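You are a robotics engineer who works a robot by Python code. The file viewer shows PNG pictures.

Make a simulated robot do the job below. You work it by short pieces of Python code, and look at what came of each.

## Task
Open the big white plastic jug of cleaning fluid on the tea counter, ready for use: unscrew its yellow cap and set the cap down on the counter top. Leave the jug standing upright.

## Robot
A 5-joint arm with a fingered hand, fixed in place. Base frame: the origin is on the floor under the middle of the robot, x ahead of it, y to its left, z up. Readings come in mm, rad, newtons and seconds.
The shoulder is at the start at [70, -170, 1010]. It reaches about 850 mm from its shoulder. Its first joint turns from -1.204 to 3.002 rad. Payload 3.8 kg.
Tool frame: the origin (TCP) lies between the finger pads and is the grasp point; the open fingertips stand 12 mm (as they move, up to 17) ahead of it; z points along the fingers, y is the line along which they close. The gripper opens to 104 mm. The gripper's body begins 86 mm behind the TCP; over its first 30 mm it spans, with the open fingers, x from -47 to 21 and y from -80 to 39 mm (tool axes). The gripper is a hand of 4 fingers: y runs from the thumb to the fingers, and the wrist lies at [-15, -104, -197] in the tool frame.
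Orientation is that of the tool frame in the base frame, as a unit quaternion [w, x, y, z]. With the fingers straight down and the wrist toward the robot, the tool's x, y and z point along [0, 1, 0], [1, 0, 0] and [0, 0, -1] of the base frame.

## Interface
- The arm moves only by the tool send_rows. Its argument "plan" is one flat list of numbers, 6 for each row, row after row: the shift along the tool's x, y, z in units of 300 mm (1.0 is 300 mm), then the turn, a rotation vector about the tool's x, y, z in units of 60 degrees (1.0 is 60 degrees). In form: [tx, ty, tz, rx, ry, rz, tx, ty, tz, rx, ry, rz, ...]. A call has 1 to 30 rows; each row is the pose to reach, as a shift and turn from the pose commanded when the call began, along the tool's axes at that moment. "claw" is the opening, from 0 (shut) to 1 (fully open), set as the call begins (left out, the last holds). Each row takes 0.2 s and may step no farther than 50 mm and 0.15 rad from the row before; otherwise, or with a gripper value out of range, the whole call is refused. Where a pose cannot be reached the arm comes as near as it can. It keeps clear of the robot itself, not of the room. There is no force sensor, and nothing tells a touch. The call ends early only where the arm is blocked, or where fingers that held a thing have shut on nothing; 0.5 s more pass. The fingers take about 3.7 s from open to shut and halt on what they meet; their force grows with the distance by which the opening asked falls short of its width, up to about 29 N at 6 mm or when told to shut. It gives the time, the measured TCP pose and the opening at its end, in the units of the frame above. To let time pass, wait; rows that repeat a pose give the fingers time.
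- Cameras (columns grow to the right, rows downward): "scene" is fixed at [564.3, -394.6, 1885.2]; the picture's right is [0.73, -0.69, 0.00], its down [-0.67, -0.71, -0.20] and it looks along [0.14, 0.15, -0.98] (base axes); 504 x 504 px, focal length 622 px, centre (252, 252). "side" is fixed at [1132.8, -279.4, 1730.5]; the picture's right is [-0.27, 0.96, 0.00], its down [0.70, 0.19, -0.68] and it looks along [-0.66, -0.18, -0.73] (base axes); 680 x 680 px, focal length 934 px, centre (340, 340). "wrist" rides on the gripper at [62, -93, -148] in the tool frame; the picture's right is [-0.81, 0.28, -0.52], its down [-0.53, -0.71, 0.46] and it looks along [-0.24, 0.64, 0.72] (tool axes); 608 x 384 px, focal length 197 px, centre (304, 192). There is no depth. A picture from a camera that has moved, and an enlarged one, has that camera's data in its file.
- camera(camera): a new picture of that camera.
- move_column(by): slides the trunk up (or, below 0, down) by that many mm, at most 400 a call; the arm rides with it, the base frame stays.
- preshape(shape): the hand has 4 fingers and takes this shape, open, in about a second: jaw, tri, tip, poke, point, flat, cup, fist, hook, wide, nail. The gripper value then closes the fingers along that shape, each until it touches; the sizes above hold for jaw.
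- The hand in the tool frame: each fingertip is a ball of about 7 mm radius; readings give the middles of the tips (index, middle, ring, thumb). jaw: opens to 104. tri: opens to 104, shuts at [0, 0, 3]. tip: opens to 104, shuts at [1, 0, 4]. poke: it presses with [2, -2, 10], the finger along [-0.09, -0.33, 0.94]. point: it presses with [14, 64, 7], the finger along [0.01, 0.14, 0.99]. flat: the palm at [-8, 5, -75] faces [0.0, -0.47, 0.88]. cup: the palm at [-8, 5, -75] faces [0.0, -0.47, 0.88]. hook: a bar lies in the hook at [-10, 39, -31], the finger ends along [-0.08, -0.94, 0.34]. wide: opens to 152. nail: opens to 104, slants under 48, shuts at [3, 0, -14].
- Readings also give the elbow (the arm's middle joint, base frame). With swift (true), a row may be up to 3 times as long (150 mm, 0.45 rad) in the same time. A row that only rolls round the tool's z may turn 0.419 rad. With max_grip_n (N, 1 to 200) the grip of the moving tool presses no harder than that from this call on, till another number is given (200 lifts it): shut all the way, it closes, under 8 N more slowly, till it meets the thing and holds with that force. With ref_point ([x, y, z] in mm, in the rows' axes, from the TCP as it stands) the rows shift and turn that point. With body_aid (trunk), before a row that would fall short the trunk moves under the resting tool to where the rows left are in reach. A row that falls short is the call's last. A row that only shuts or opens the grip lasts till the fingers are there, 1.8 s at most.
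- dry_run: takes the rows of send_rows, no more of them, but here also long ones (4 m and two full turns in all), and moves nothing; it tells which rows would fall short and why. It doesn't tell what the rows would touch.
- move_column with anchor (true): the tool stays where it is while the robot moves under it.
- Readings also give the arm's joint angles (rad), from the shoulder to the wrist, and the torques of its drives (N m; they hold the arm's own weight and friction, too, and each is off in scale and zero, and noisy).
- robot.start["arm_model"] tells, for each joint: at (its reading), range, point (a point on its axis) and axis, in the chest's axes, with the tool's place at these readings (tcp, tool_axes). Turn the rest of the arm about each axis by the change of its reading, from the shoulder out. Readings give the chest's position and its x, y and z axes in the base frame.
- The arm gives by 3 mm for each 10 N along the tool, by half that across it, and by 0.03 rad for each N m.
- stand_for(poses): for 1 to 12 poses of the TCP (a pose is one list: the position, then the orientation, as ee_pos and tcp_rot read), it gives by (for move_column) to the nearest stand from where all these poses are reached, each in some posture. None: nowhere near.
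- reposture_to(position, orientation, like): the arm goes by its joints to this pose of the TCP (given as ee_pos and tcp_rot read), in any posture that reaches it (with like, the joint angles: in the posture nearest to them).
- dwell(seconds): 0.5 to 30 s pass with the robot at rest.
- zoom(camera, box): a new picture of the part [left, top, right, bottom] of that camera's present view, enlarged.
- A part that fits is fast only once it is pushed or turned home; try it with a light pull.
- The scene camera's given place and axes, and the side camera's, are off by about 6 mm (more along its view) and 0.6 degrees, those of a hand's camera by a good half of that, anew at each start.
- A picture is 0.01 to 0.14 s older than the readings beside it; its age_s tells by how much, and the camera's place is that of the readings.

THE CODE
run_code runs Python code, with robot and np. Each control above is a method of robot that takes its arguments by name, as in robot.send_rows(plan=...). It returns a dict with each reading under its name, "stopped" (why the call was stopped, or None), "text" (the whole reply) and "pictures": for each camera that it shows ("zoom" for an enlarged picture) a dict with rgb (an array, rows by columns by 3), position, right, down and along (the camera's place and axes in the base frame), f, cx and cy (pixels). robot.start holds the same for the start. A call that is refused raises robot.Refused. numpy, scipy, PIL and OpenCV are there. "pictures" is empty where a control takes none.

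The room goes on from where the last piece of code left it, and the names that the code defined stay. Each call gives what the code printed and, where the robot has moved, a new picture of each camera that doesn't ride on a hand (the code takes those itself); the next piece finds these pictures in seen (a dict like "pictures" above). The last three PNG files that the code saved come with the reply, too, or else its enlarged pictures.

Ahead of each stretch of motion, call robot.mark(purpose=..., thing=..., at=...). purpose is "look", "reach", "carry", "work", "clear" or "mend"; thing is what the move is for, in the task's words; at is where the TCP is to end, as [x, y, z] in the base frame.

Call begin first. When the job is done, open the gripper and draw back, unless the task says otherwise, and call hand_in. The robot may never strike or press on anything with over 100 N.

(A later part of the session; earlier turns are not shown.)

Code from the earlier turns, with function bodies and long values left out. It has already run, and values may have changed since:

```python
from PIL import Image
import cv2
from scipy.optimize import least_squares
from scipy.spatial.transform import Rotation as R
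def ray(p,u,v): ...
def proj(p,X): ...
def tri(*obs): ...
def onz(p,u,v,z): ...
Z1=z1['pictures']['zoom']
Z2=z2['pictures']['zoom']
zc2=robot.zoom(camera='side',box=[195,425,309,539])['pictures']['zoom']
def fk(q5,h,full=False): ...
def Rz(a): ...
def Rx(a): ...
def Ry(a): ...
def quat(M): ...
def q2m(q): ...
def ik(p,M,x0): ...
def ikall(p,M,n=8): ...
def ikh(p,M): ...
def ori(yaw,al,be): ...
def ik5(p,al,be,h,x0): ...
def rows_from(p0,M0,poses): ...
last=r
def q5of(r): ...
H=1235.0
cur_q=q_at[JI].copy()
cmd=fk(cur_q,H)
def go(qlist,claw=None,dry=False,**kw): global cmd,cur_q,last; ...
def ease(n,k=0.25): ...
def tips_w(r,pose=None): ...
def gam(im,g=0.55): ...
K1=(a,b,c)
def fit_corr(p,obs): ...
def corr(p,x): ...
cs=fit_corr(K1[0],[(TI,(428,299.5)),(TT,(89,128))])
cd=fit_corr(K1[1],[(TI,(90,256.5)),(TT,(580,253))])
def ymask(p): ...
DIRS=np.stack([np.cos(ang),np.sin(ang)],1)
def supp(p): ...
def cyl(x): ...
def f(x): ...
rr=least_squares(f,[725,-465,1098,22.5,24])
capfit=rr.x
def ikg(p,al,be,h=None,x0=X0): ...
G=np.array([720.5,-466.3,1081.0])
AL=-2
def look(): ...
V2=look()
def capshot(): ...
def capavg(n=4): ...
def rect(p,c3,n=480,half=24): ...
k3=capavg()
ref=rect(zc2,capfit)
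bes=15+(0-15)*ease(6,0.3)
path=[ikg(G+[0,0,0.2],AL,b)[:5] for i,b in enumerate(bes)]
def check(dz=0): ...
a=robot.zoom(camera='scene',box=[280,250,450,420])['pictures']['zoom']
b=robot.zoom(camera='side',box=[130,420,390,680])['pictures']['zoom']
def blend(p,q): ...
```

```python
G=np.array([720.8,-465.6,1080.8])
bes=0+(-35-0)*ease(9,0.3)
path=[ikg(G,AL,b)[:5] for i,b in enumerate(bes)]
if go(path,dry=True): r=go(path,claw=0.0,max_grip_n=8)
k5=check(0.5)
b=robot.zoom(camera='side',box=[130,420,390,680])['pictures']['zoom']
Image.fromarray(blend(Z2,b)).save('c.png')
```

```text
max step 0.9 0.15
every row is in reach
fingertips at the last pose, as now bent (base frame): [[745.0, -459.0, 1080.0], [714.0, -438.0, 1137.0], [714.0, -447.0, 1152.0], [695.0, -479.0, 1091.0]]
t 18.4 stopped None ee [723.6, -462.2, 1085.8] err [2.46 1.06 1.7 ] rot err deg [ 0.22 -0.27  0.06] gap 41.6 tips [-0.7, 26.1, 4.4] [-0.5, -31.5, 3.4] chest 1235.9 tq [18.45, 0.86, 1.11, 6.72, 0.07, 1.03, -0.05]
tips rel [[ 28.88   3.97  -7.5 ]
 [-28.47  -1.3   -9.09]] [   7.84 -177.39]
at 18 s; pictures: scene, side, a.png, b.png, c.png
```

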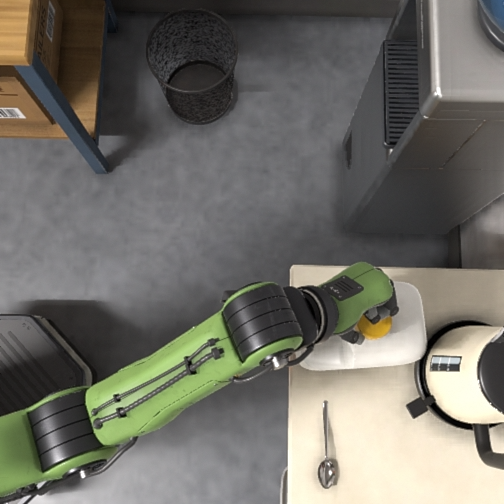

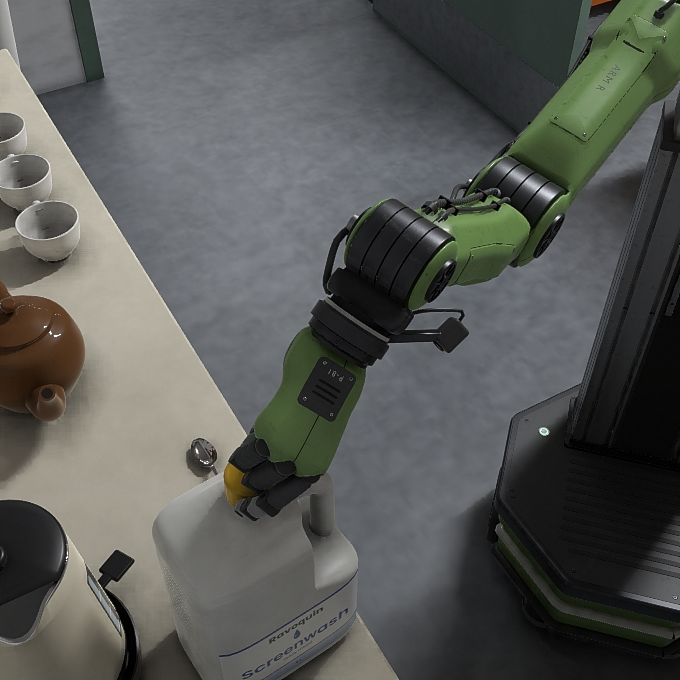

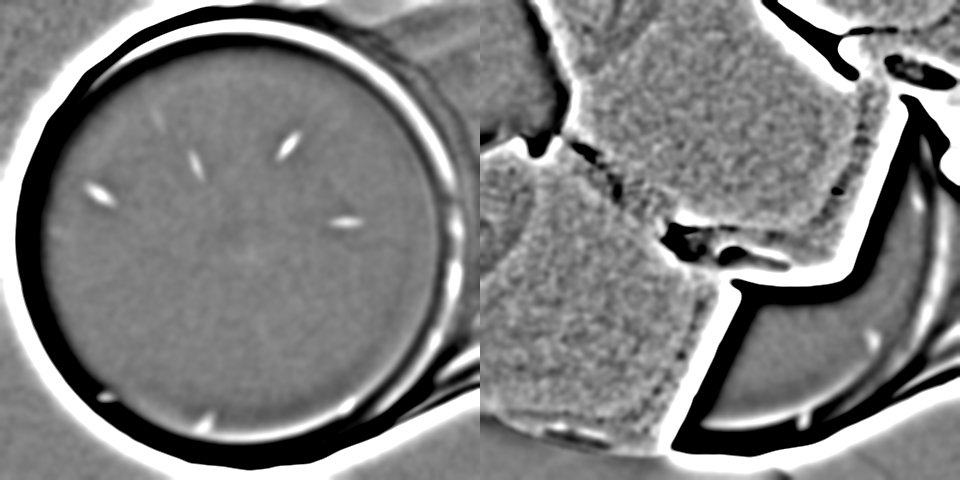

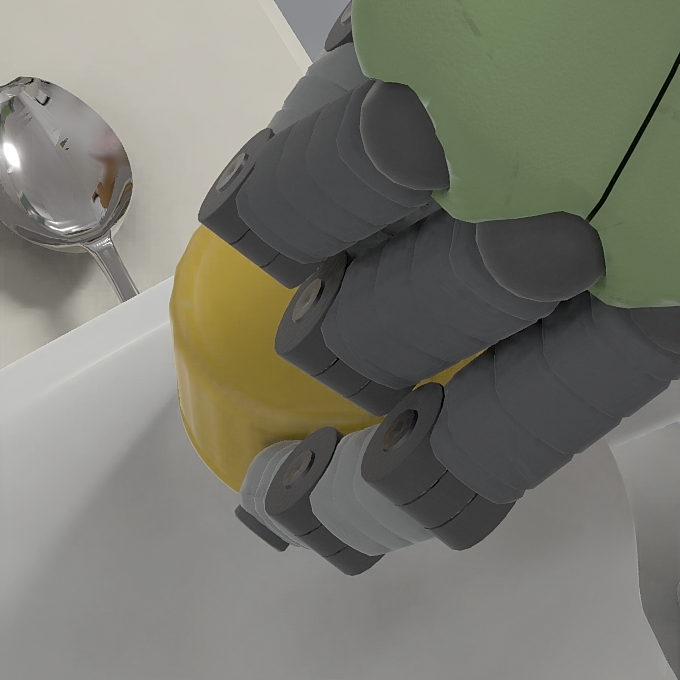

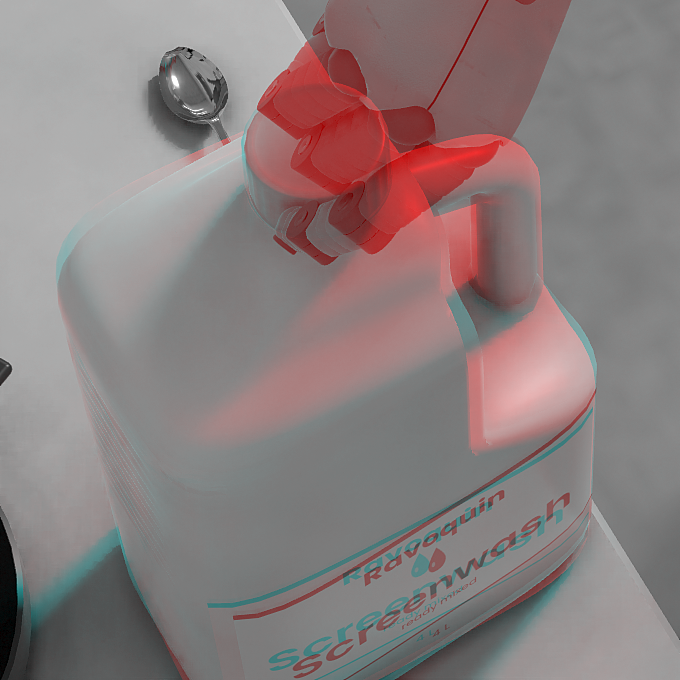

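```python
GT=np.array([-0.4,-1.6,3.8])
G=np.array([720.9,-464.9,1081.0])
def arc(b0,b1,n,g0,g1,k=0.2):
    bs=np.linspace(b0,b1,25);Ms=[fk(ikg(g0,AL,b)[:5],H)[1] for b in bs]
    d=np.r_[0,np.cumsum([R.from_matrix(Ms[i+1]@Ms[i].T).magnitude() for i in range(24)])]
    ts=ease(n,k)
    return [ikg(g0+(g1-g0)*t,AL,np.interp(t*d[-1],d,bs))[:5] for t in ts]
back=arc(-35,35,16,G,G)
if go(back,dry=True):
    go([cur_q],claw=0.58)
    go(back)
k6=check(0.5)
def fitcap():
    a=robot.zoom(camera='scene',box=[332,280,416,364])['pictures']['zoom'];b=capshot()
    sa,sb=supp(a),supp(b)
    def f(x):
        c=cyl(np.r_[x,capfit[3:]]);return np.r_[(proj(corr(a,cs),c)@DIRS.T).max(0)-sa,((proj(corr(b,cd),c)@DIRS.T).max(0)-sb)*0.67]-rr.fun
    r=least_squares(f,capfit[:3],loss='soft_l1');print('cap',r.x,'delta',r.x-capfit[:3],'res',np.percentile(np.abs(r.fun),[50,90,100]))
    Image.fromarray(gam(a['rgb'],0.7)).save('c.png')
    return r.x
cx_=fitcap()
```

```text
max step 1.4 0.144
every row is in reach
fingertips at the last pose, as now bent (base frame): [[729.0, -491.0, 1082.0], [680.0, -475.0, 1128.0], [663.0, -478.0, 1124.0], [713.0, -437.0, 1081.0]]
t 20.7 stopped None ee [721.8, -463.5, 1082.8] err [ 0.66 -0.24 -1.3 ] rot err deg [0.02 0.06 0.04] gap 59.7 tips [-0.7, 37.0, 3.8] [0.3, -37.9, 2.7] chest 1234.7 tq [17.47, 3.3, 1.13, 6.38, 0.08, 0.78, -0.07]
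t 24.3 stopped None ee [720.5, -466.6, 1084.5] err [0.97 0.23 0.1 ] rot err deg [-0.19 -0.    0.16] gap 60.0 tips [-0.7, 37.0, 3.8] [0.3, -37.9, 2.7] chest 1234.7 tq [16.86, 4.65, 1.12, 5.52, 0.05, 0.8, -0.23]
tips rel [[ 11.2  -35.3   -8.73]
 [ -9.34  36.73 -10.11]] [-72.39 104.28]
cap [ 721.77 -465.14 1091.79] delta [0.66 1.37 0.66] res [ 0.47  1.23 12.97]
at 24 s; pictures: scene, side, a.png, b.png, c.png
```

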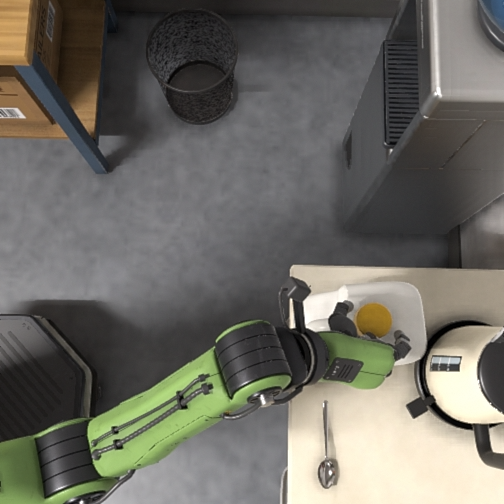

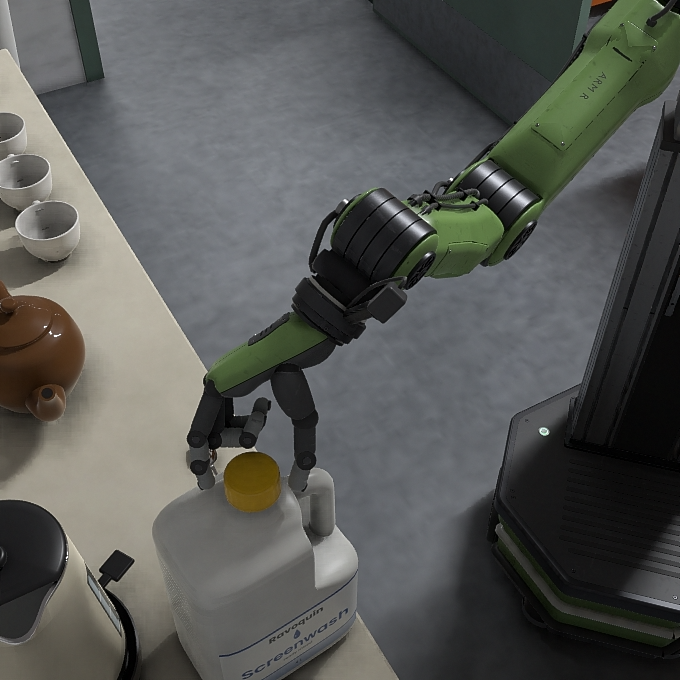

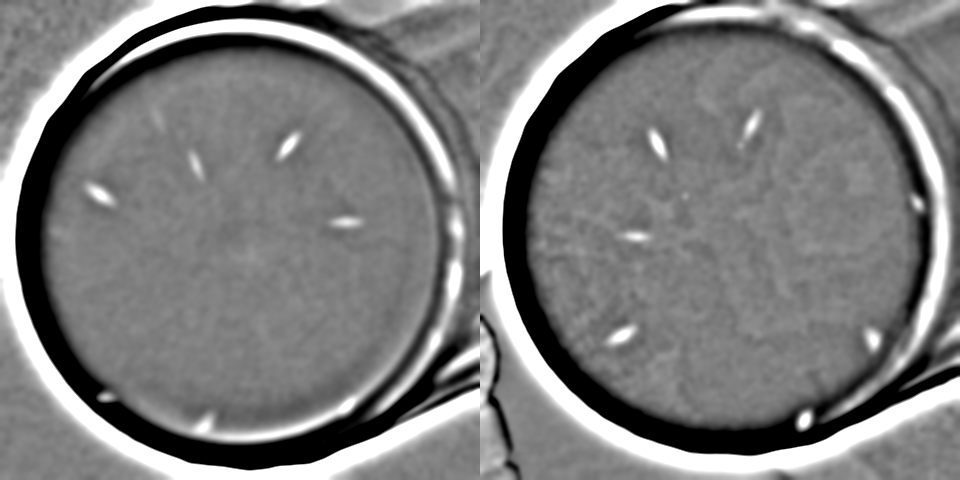

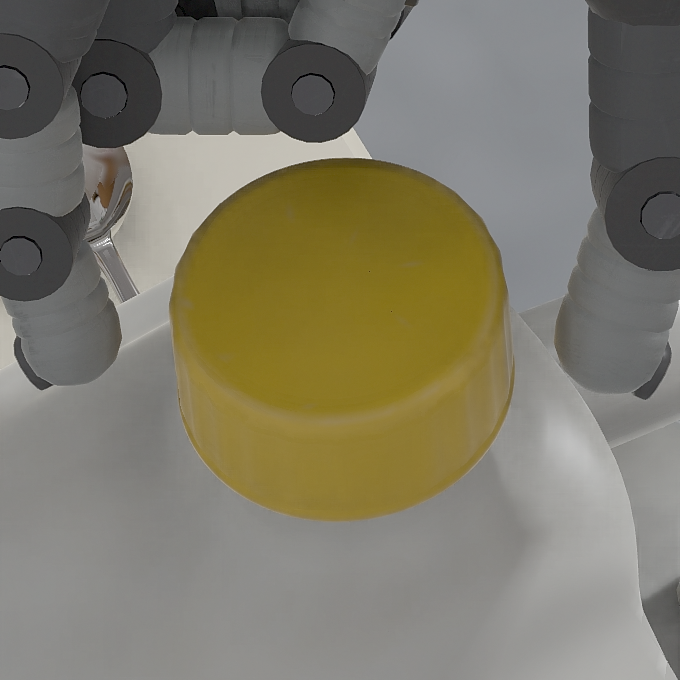

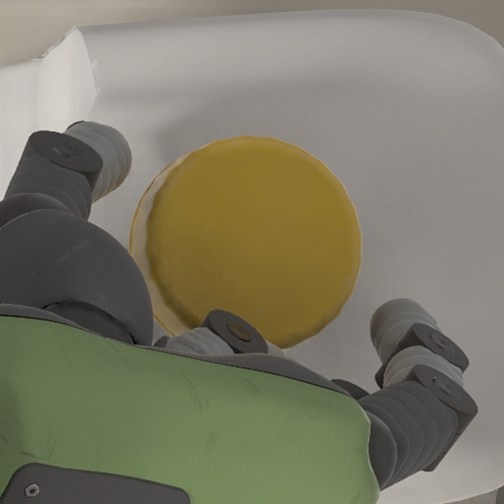

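```python
def stroke(b0=35,b1=-35):
    global G
    G1=G+[0,0,0.9]
    fw=arc(b0,b1,16,G,G1)
    assert go(fw,dry=True)
    go([cur_q],claw=0.0,max_grip_n=8)
    assert 36<last['finger_gap']<48,last['finger_gap']
    go(fw);G=G1
    return capshot()
def swingback(b0=35,b1=-35):
    back=arc(b1,b0,16,G,G)
    go([cur_q],claw=0.56)
    assert last['finger_gap']>54
    go(back)
G=np.array([721.0,-465.0,1081.2])
ke=stroke()
if last['stopped'] is None and np.linalg.norm(np.array(last['ee_pos'])-cmd[0])<5:
    swingback()
    k7=check(1.5);cx_=fitcap()
```

```text
max step 0.6 0.144
every row is in reach
fingertips at the last pose, as now bent (base frame): [[760.0, -461.0, 1083.0], [715.0, -443.0, 1129.0], [713.0, -452.0, 1144.0], [685.0, -468.0, 1081.0]]
t 25.8 stopped None ee [720.8, -466.6, 1084.8] err [1.27 0.23 0.4 ] rot err deg [-0.18 -0.04  0.17] gap 40.2 tips [-0.8, 25.8, 4.0] [0.6, -30.4, 3.1] chest 1234.7 tq [16.44, 4.01, 1.15, 5.72, 0.06, 0.65, -0.18]
t 29.3 stopped None ee [724.4, -463.2, 1085.8] err [ 2.18 -0.85  0.76] rot err deg [-0.08 -0.   -0.04] gap 39.4 tips [-1.3, 26.3, 4.0] [-0.9, -30.2, 3.3] chest 1234.7 tq [18.51, 3.37, 1.14, 5.97, 0.07, 0.95, -0.28]
t 30.8 stopped None ee [724.7, -463.6, 1086.1] err [ 2.48 -1.25  1.06] rot err deg [-0.13 -0.06  0.05] gap 59.6 tips [-0.7, 35.7, 4.3] [0.0, -36.6, 3.9] chest 1234.7 tq [17.74, 2.72, 1.1, 6.26, 0.07, 0.78, -0.1]
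t 34.4 stopped None ee [720.6, -467.6, 1085.6] err [ 0.97 -0.67  0.1 ] rot err deg [-0.03 -0.13  0.08] gap 59.6 tips [-0.7, 35.7, 4.3] [0.0, -36.6, 3.9] chest 1234.7 tq [16.93, 4.42, 1.18, 6.2, 0.08, 0.7, -0.23]
tips rel [[ 11.19 -34.99  -8.16]
 [ -8.4   34.58 -10.03]] [-72.27 103.66]
cap [ 721.75 -465.16 1092.63] delta [0.64 1.35 1.5 ] res [ 0.4   1.27 10.68]
at 34 s; pictures: scene, side, a.png, b.png, c.png
```

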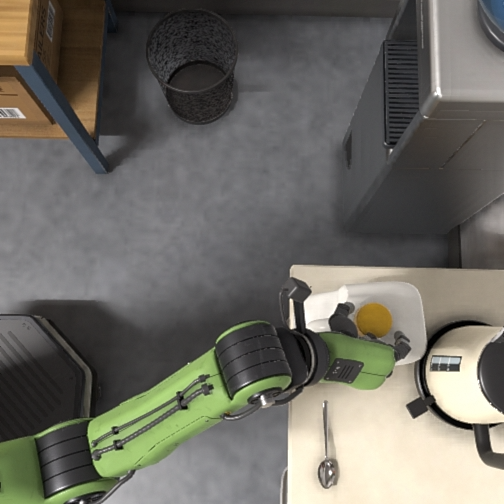

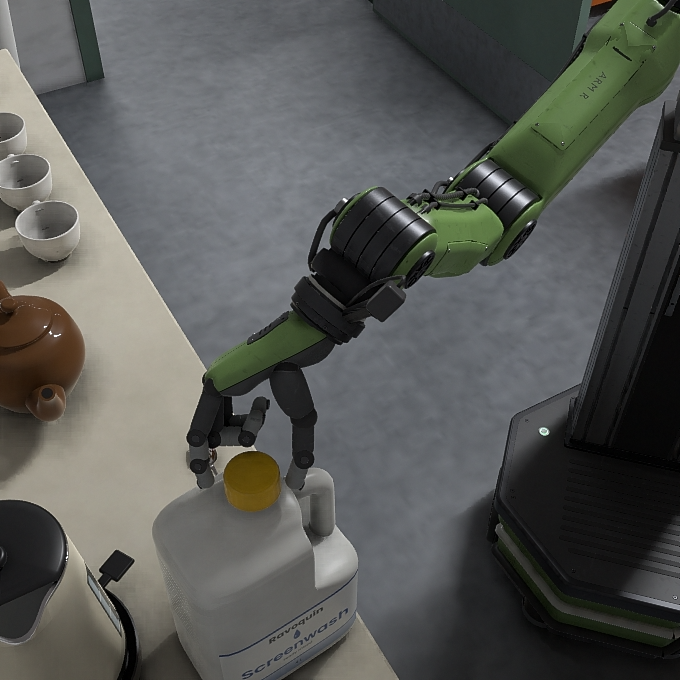

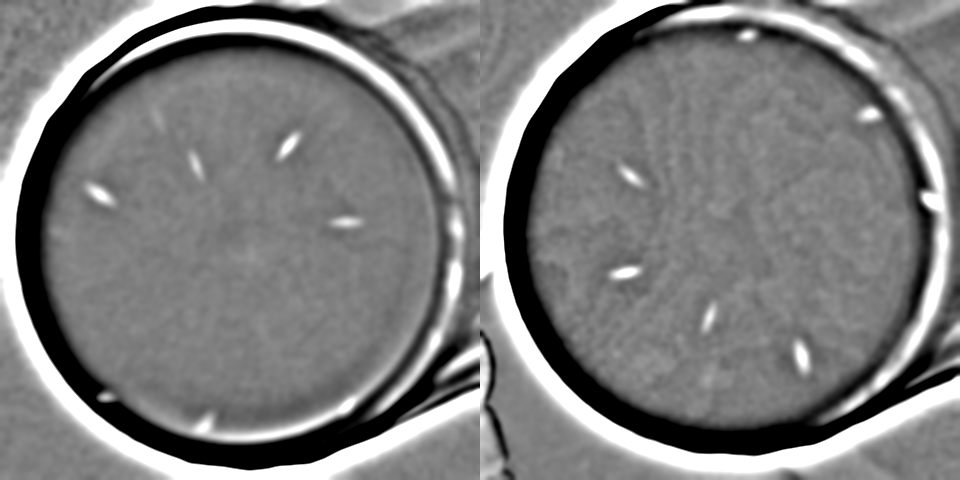

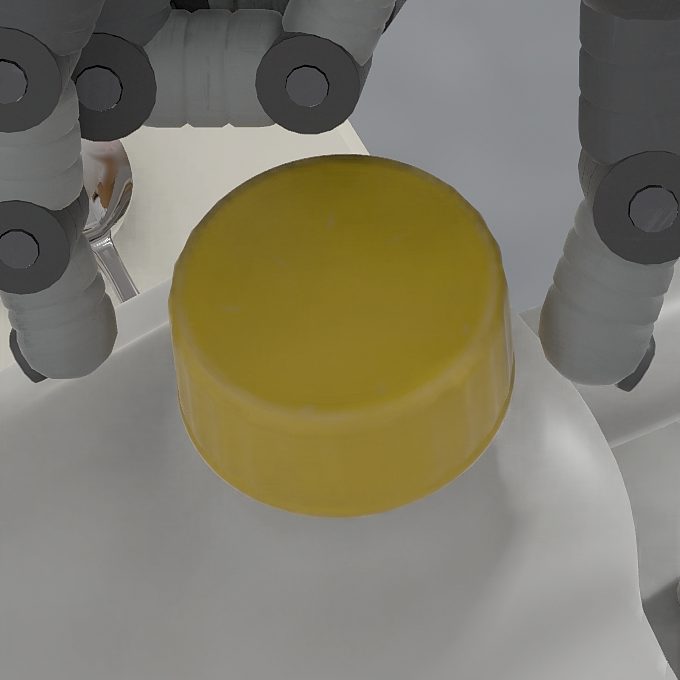

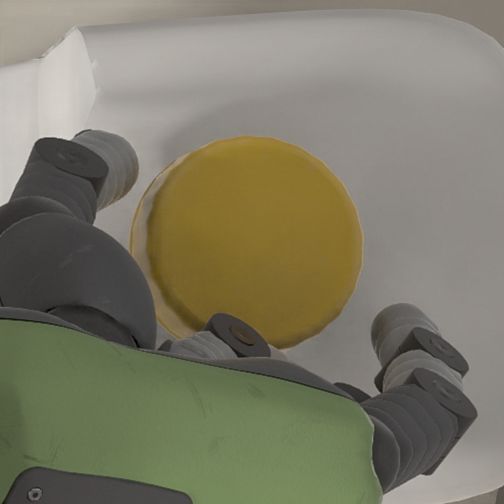

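```python
ke2=ke
G=np.array([720.6,-464.7,G[2]])
def endlook(kprev,k):
    Image.fromarray(np.hstack([gam(k['rgb'],0.6),blend(kprev,k)])).save('a.png')
    a=robot.zoom(camera='scene',box=[332,280,416,364])['pictures']['zoom']
    c=robot.zoom(camera='wrist',box=[235,180,410,290])['pictures']['zoom']
    Image.fromarray(gam(a['rgb'],0.7)).save('b.png');Image.fromarray(gam(c['rgb'],0.7)).save('c.png')
    return a,c
ke3=stroke();e3=endlook(ke2,ke3)
```

```text
max step 0.6 0.144
every row is in reach
fingertips at the last pose, as now bent (base frame): [[759.0, -460.0, 1084.0], [715.0, -443.0, 1130.0], [712.0, -452.0, 1145.0], [686.0, -468.0, 1082.0]]
t 36.4 stopped None ee [720.9, -467.2, 1085.7] err [ 1.27 -0.27  0.2 ] rot err deg [-0.13  0.12  0.29] gap 41.2 tips [0.4, 26.2, 4.5] [-0.1, -30.3, 2.7] chest 1234.7 tq [16.68, 4.33, 1.18, 6.98, 0.07, 0.81, -0.09]
t 40.0 stopped None ee [723.3, -462.7, 1087.5] err [ 1.48 -0.65  1.56] rot err deg [ 0.06 -0.12 -0.18] gap 40.0 tips [0.4, 27.0, 4.0] [-0.1, -30.3, 2.7] chest 1234.7 tq [17.1, 2.05, 1.18, 6.0, 0.07, 0.47, -0.02]
at 40 s; pictures: scene, side, a.png, b.png, c.png
```

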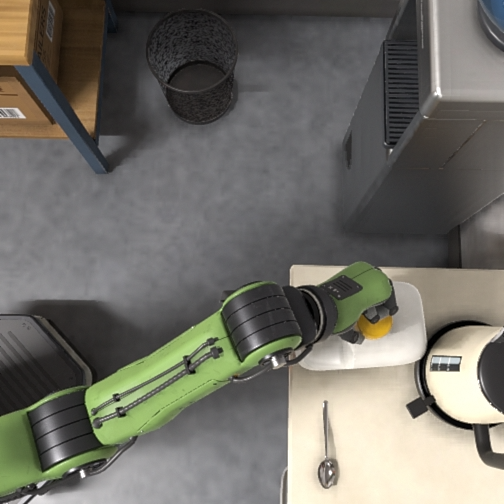

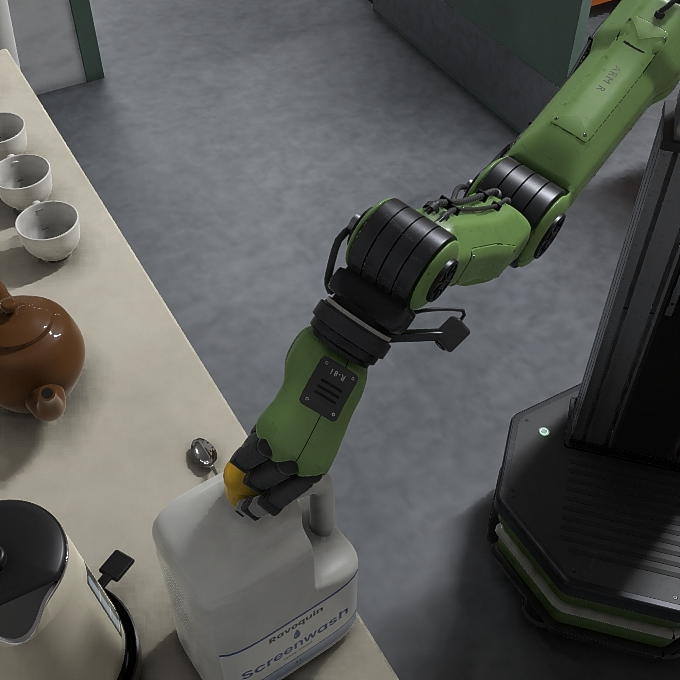

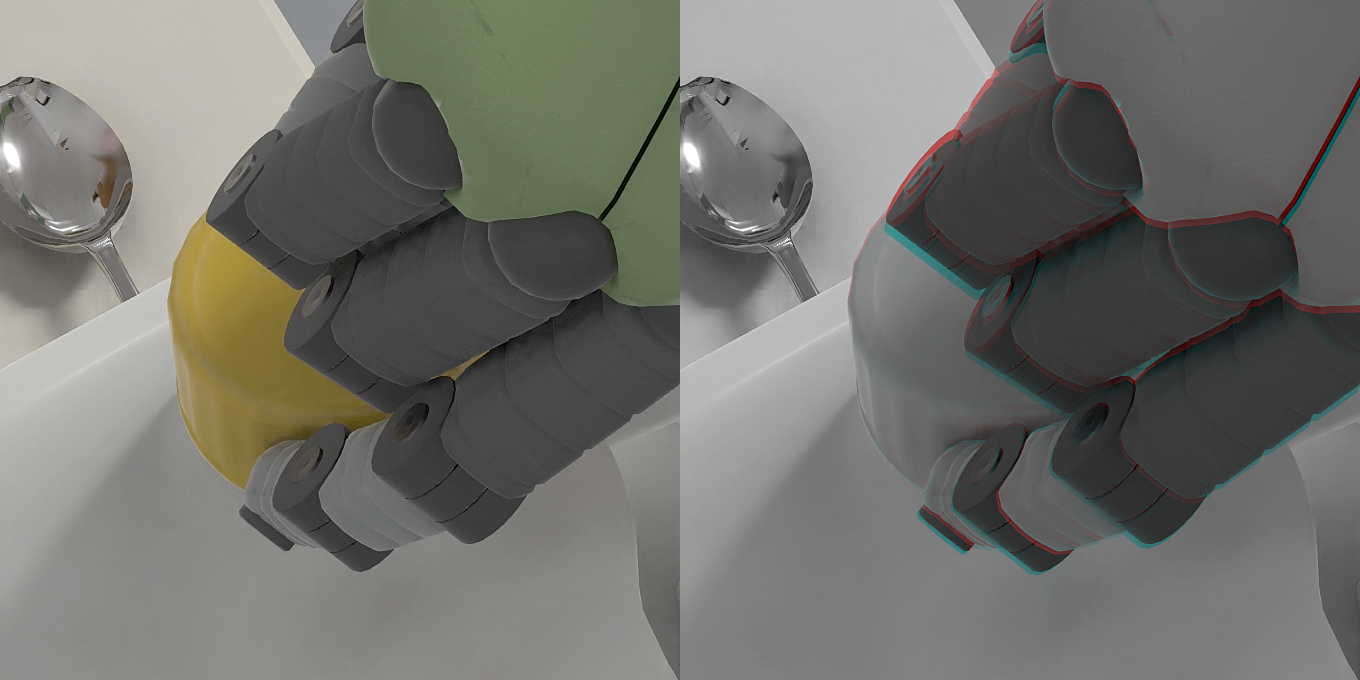

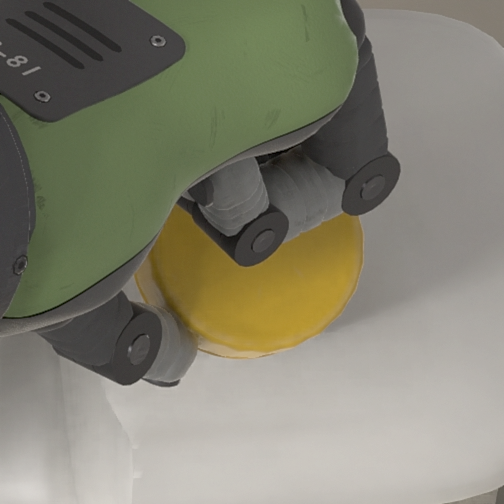

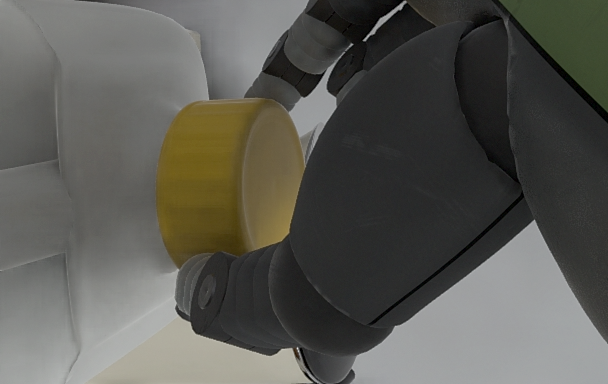

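```python
swingback();k8=check(2.4);cx_=fitcap()
```

```text
t 41.3 stopped None ee [723.4, -461.4, 1086.0] err [1.58 0.65 0.06] rot err deg [ 0.2   0.09 -0.07] gap 59.7 tips [-0.4, 35.9, 3.6] [-0.1, -37.3, 1.9] chest 1234.7 tq [18.24, 3.09, 1.16, 6.17, 0.06, 0.79, -0.1]
t 44.9 stopped None ee [719.6, -465.8, 1087.7] err [0.37 0.83 1.3 ] rot err deg [0.16 0.15 0.15] gap 59.4 tips [-0.4, 35.9, 3.6] [-0.1, -37.3, 1.9] chest 1234.7 tq [17.06, 4.01, 1.19, 5.49, 0.07, 0.81, -0.23]
tips rel [[ 10.11 -33.39  -5.48]
 [-10.85  36.77  -6.22]] [-73.15 106.44]
cap [ 721.75 -465.17 1093.44] delta [0.65 1.34 2.32] res [ 0.49  1.19 11.84]
at 45 s; pictures: scene, side, a.png, b.png, c.png
```

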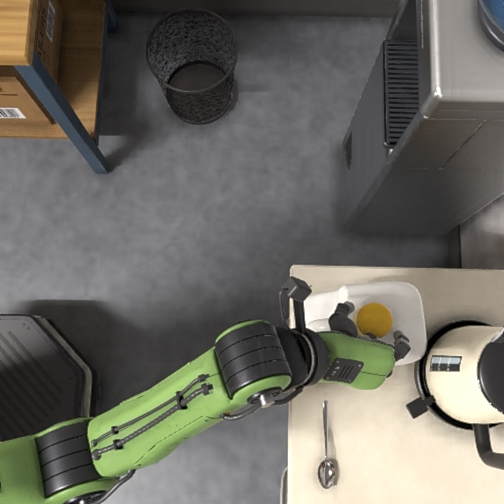

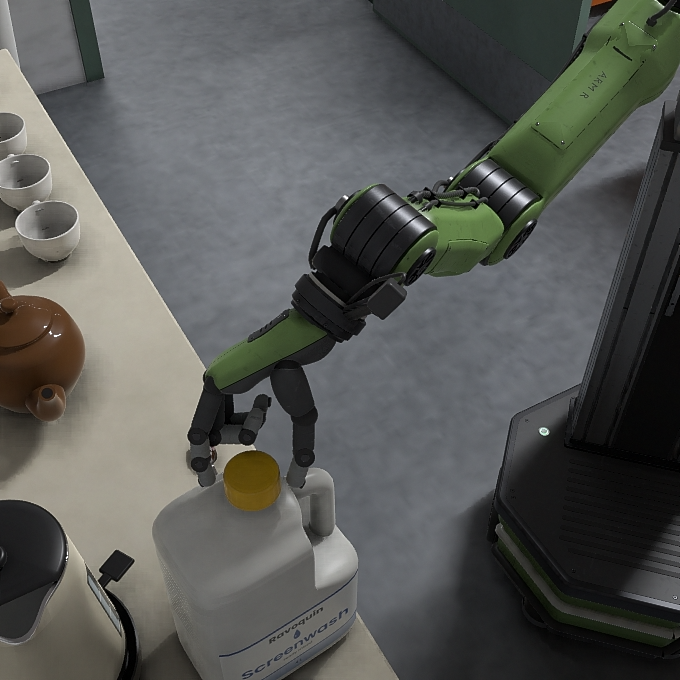

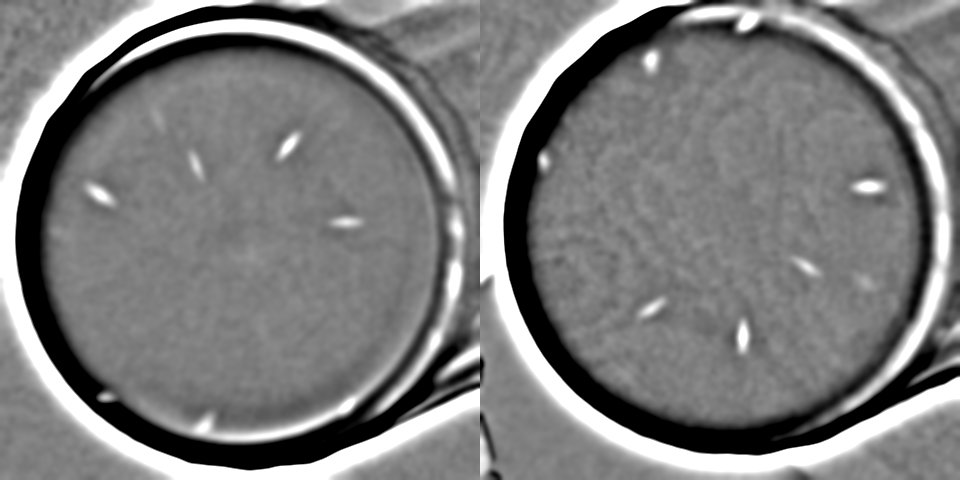

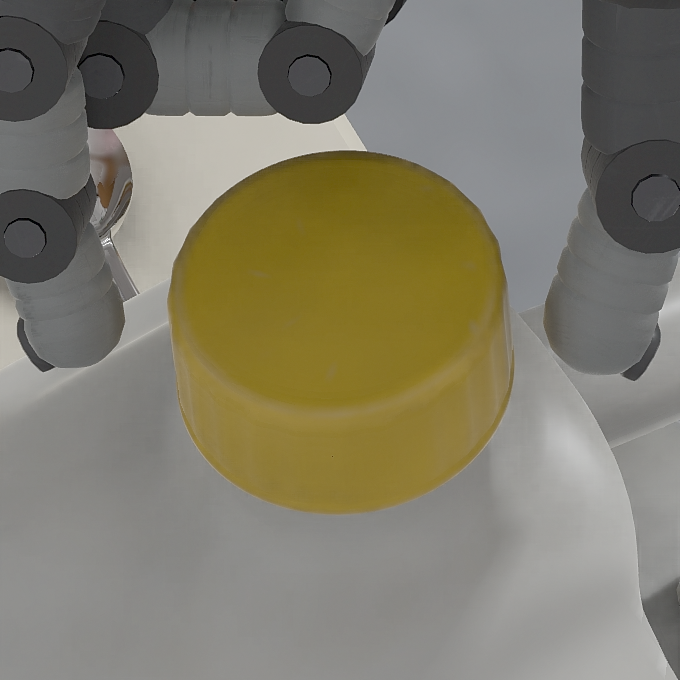

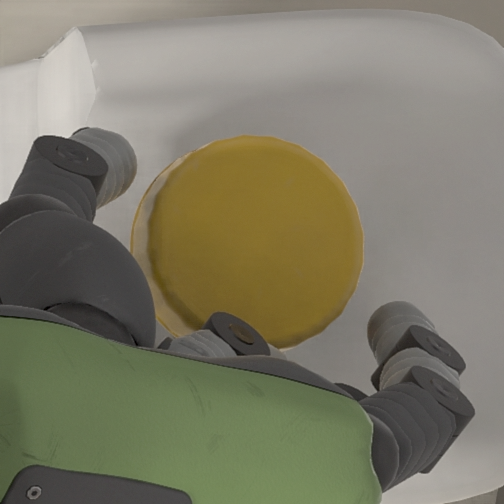

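```python
G=np.array([720.6,-464.7,1082.5])
ke4=stroke();e4=endlook(ke3,ke4)
```

```text
max step 0.6 0.144
every row is in reach
fingertips at the last pose, as now bent (base frame): [[758.0, -460.0, 1084.0], [716.0, -443.0, 1130.0], [712.0, -452.0, 1146.0], [686.0, -468.0, 1083.0]]
t 46.4 stopped None ee [719.6, -466.0, 1087.6] err [0.37 0.63 1.2 ] rot err deg [0.19 0.16 0.05] gap 39.2 tips [-0.3, 26.8, 3.9] [-0.5, -30.8, 2.9] chest 1234.7 tq [16.42, 4.07, 1.18, 6.7, 0.06, 0.94, -0.09]
t 50.1 stopped None ee [721.6, -461.9, 1088.4] err [-0.22  0.15  2.06] rot err deg [-0.13 -0.01  0.2 ] gap 40.9 tips [-0.3, 26.8, 3.9] [-2.0, -30.0, 2.7] chest 1234.7 tq [16.68, 2.3, 1.07, 4.55, 0.06, 0.28, -0.07]
at 50 s; pictures: scene, side, a.png, b.png, c.png
```

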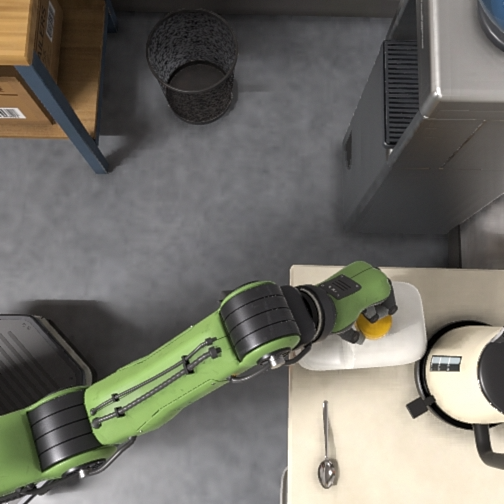

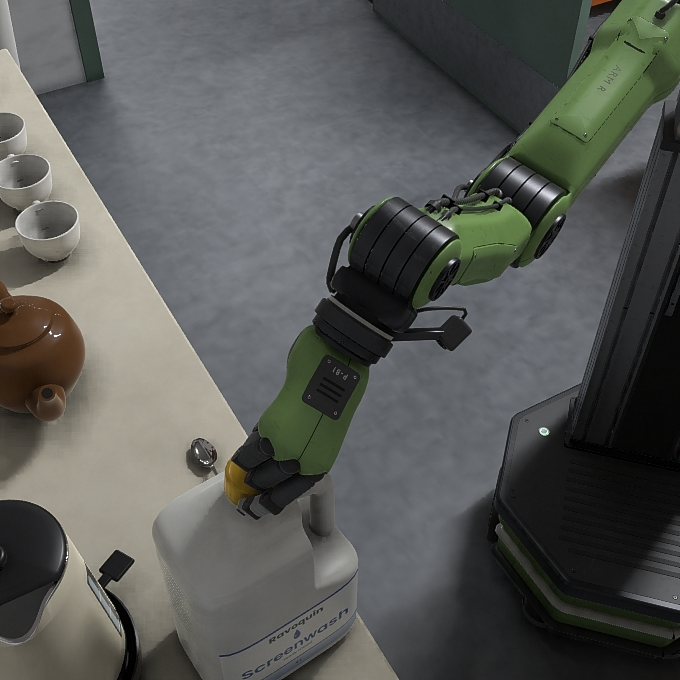

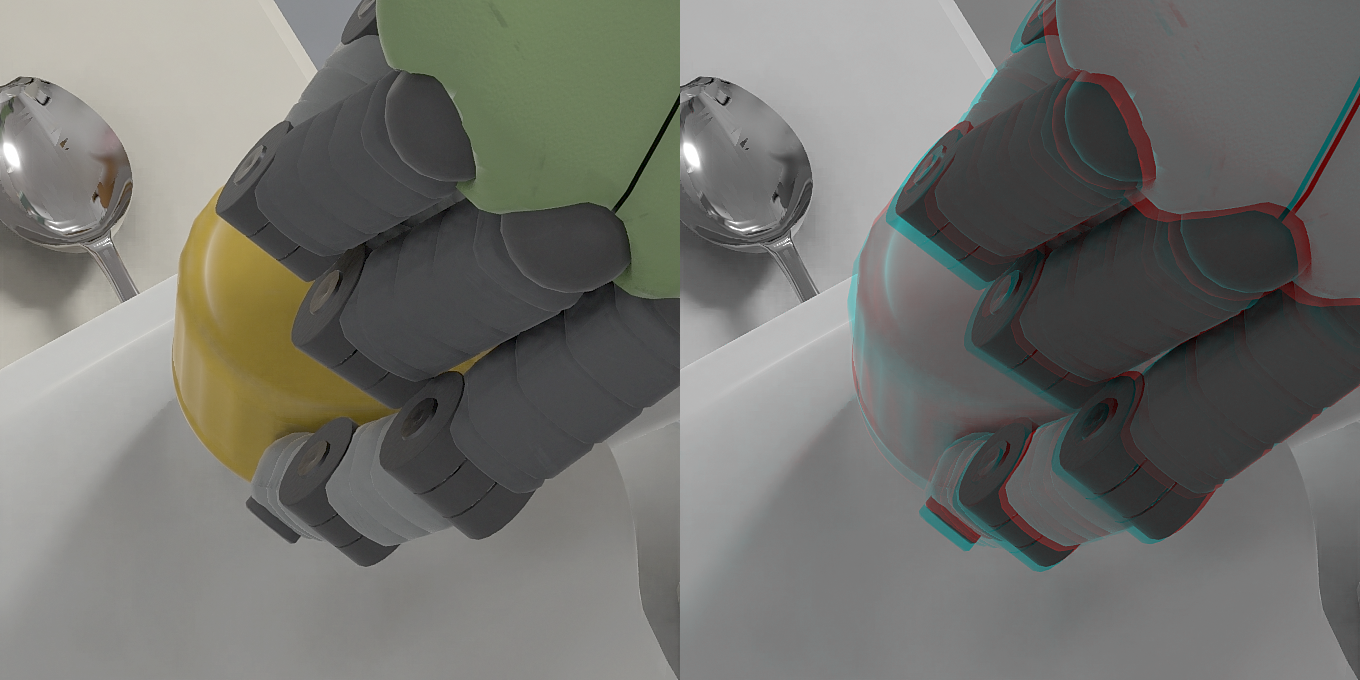

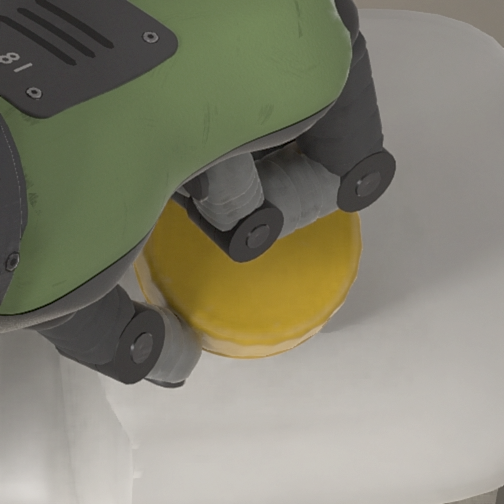

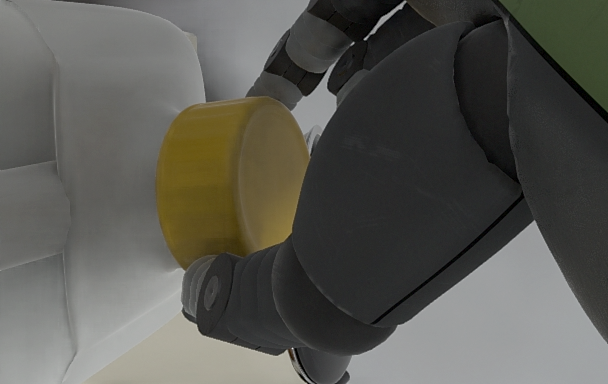

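```python
from scipy.spatial import ConvexHull
def edgepts(p):
    m=ymask(p).astype(np.uint8)
    cn=max(cv2.findContours(m,cv2.RETR_EXTERNAL,cv2.CHAIN_APPROX_NONE)[0],key=len)[:,0]
    hull=cv2.convexHull(cn)
    g=cv2.cvtColor(p['rgb'],cv2.COLOR_RGB2HSV)[...,2]
    bl=cv2.GaussianBlur(m.astype(np.float32),(0,0),3);gy,gx=np.gradient(bl)
    out=[]
    for u,v in cn[::2]:
        n=-np.array([gx[v,u],gy[v,u]]);n/=np.linalg.norm(n)+1e-9
        uu,vv=np.clip((np.array([u,v])+6*n).astype(int),0,[m.shape[1]-1,m.shape[0]-1])
        if abs(cv2.pointPolygonTest(hull,(float(u),float(v)),True))<1.5: out.append((u+.5+.5*n[0],v+.5+.5*n[1],g[vv,uu]))
    return np.array(out)
CY=cyl([0,0,11.15,23.35,22.3])
def capP(x): return R.from_rotvec([x[3]/57.3,x[4]/57.3,0]).apply(CY)+x[:3]
def fit5(views,x0,thr):
    E=[edgepts(p) for p in views];E=[e[e[:,2]>t,:2] for e,t in zip(E,thr)]
    def f(x):
        out=[]
        for p,e in zip(views,E):
            eq=ConvexHull(proj(p,capP(x))).equations
            out.append((e@eq[:,:2].T+eq[:,2]).max(1)*((x[:3]-p['position'])@p['along'])/p['f'])
        return np.concatenate(out)
    r=least_squares(f,x0,loss='cauchy',f_scale=0.3,diff_step=None)
    ims=[]
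    for p,e in zip(views,E):
        im=gam(p['rgb'],0.7).copy()
        for uv in proj(p,capP(r.x)): cv2.circle(im,(int(uv[0]),int(uv[1])),1,(255,0,0),-1)
        for uv in e: im[min(int(uv[1]),im.shape[0]-1),min(int(uv[0]),im.shape[1]-1)]=(0,0,255)
        ims.append(np.pad(im,((0,680-im.shape[0]),(0,0),(0,0))))
    Image.fromarray(np.hstack(ims)).save('a.png')
    print(r.x,[len(e) for e in E],np.median(np.abs(r.fun)));return r.x
def wc(p):
    pp=dict(p);k=p['f']/K1[2]['f']/2;pp['cx']=p['cx']+18*k;pp['cy']=p['cy']+8*k;return pp
x3=fit5([corr(e3[0],cs),corr(ke3,cd),wc(e3[1])],np.array([721.7,-465.2,1083,0.,0]),(110,85,55))
x4=fit5([corr(e4[0],cs),corr(ke4,cd),wc(e4[1])],np.array([721.7,-465.2,1085,-5.,0]),(110,85,55))
```

```text
[ 721.6  -465.55 1081.38    0.3    -1.83] [63, 118, 120] 0.17115470522653053
[ 721.77 -464.81 1084.95   -5.26   -2.18] [59, 141, 120] 0.18565408007889
at 50 s; pictures: a.png
```

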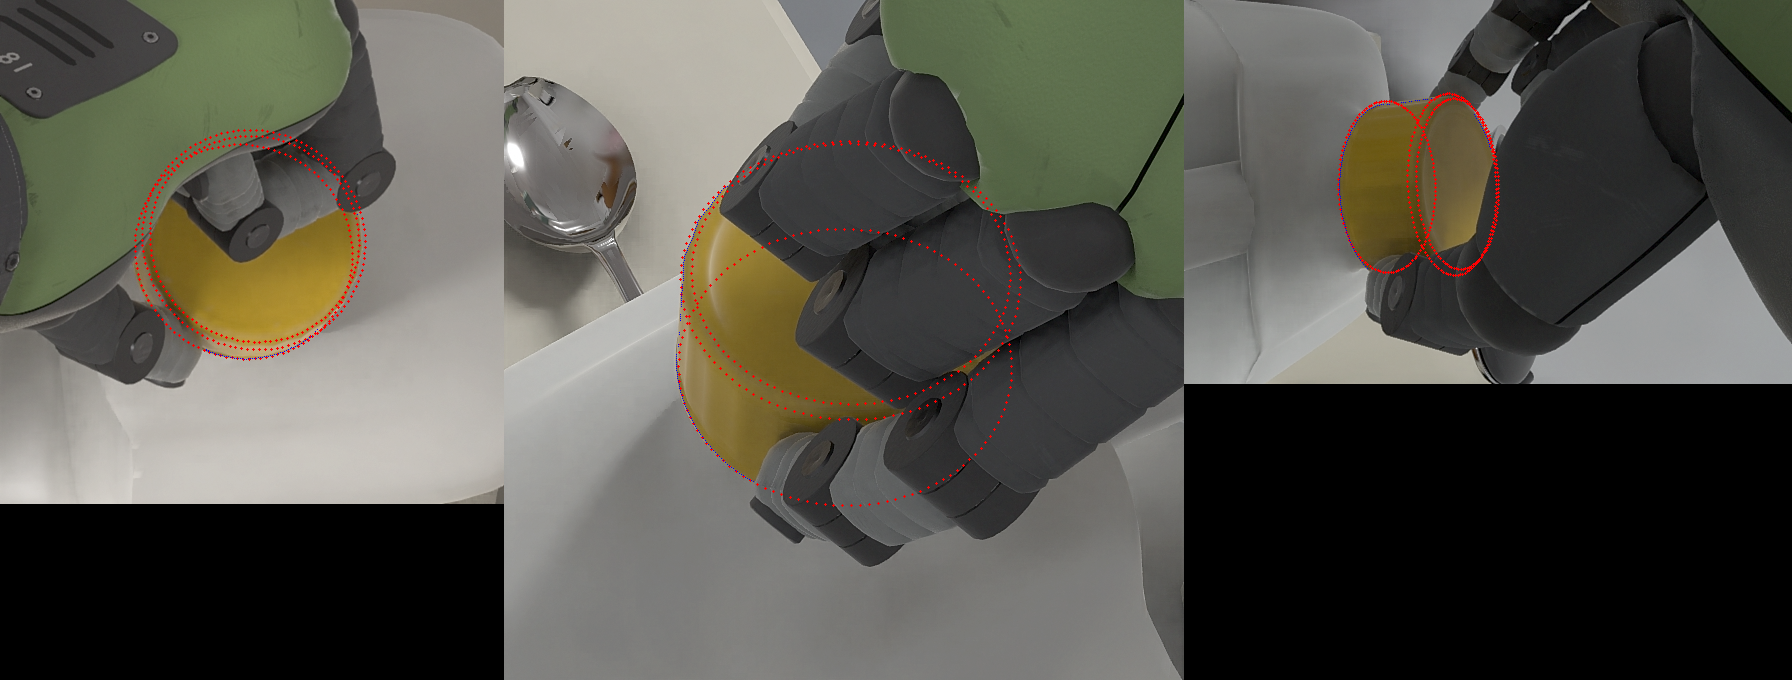

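```python
robot.mark(purpose='carry',thing='yellow cap: lift it off and set it on the counter top',at=[625,-625,840])
path=[ikg(G+[0,0,12*t],AL,-35+4*t)[:5] for t in ease(5,0.3)]
if go(path,dry=True): go(path)
ke5=capshot();e5=endlook(ke4,ke5)
x5=fit5([corr(e5[0],cs),corr(ke5,cd),wc(e5[1])],np.array([721.7,-465.2,1095,-2.,0]),(110,85,55))
```

```text
max step 3.3 0.024
every row is in reach
fingertips at the last pose, as now bent (base frame): [[750.0, -463.0, 1096.0], [717.0, -440.0, 1154.0], [715.0, -450.0, 1168.0], [693.0, -467.0, 1096.0]]
t 51.6 stopped None ee [723.3, -462.0, 1098.7] err [1.33 0.32 0.19] rot err deg [0.1  0.02 0.08] gap 40.7 tips [1.2, 26.6, 4.0] [-0.9, -30.0, 2.4] chest 1234.7 tq [18.08, 3.82, 1.19, 6.82, 0.06, 0.86, -0.21]
[ 721.66 -463.91 1095.17  -10.88   -4.29] [73, 116, 62] 0.176070763336968
at 52 s; pictures: scene, side, b.png, c.png, a.png
```

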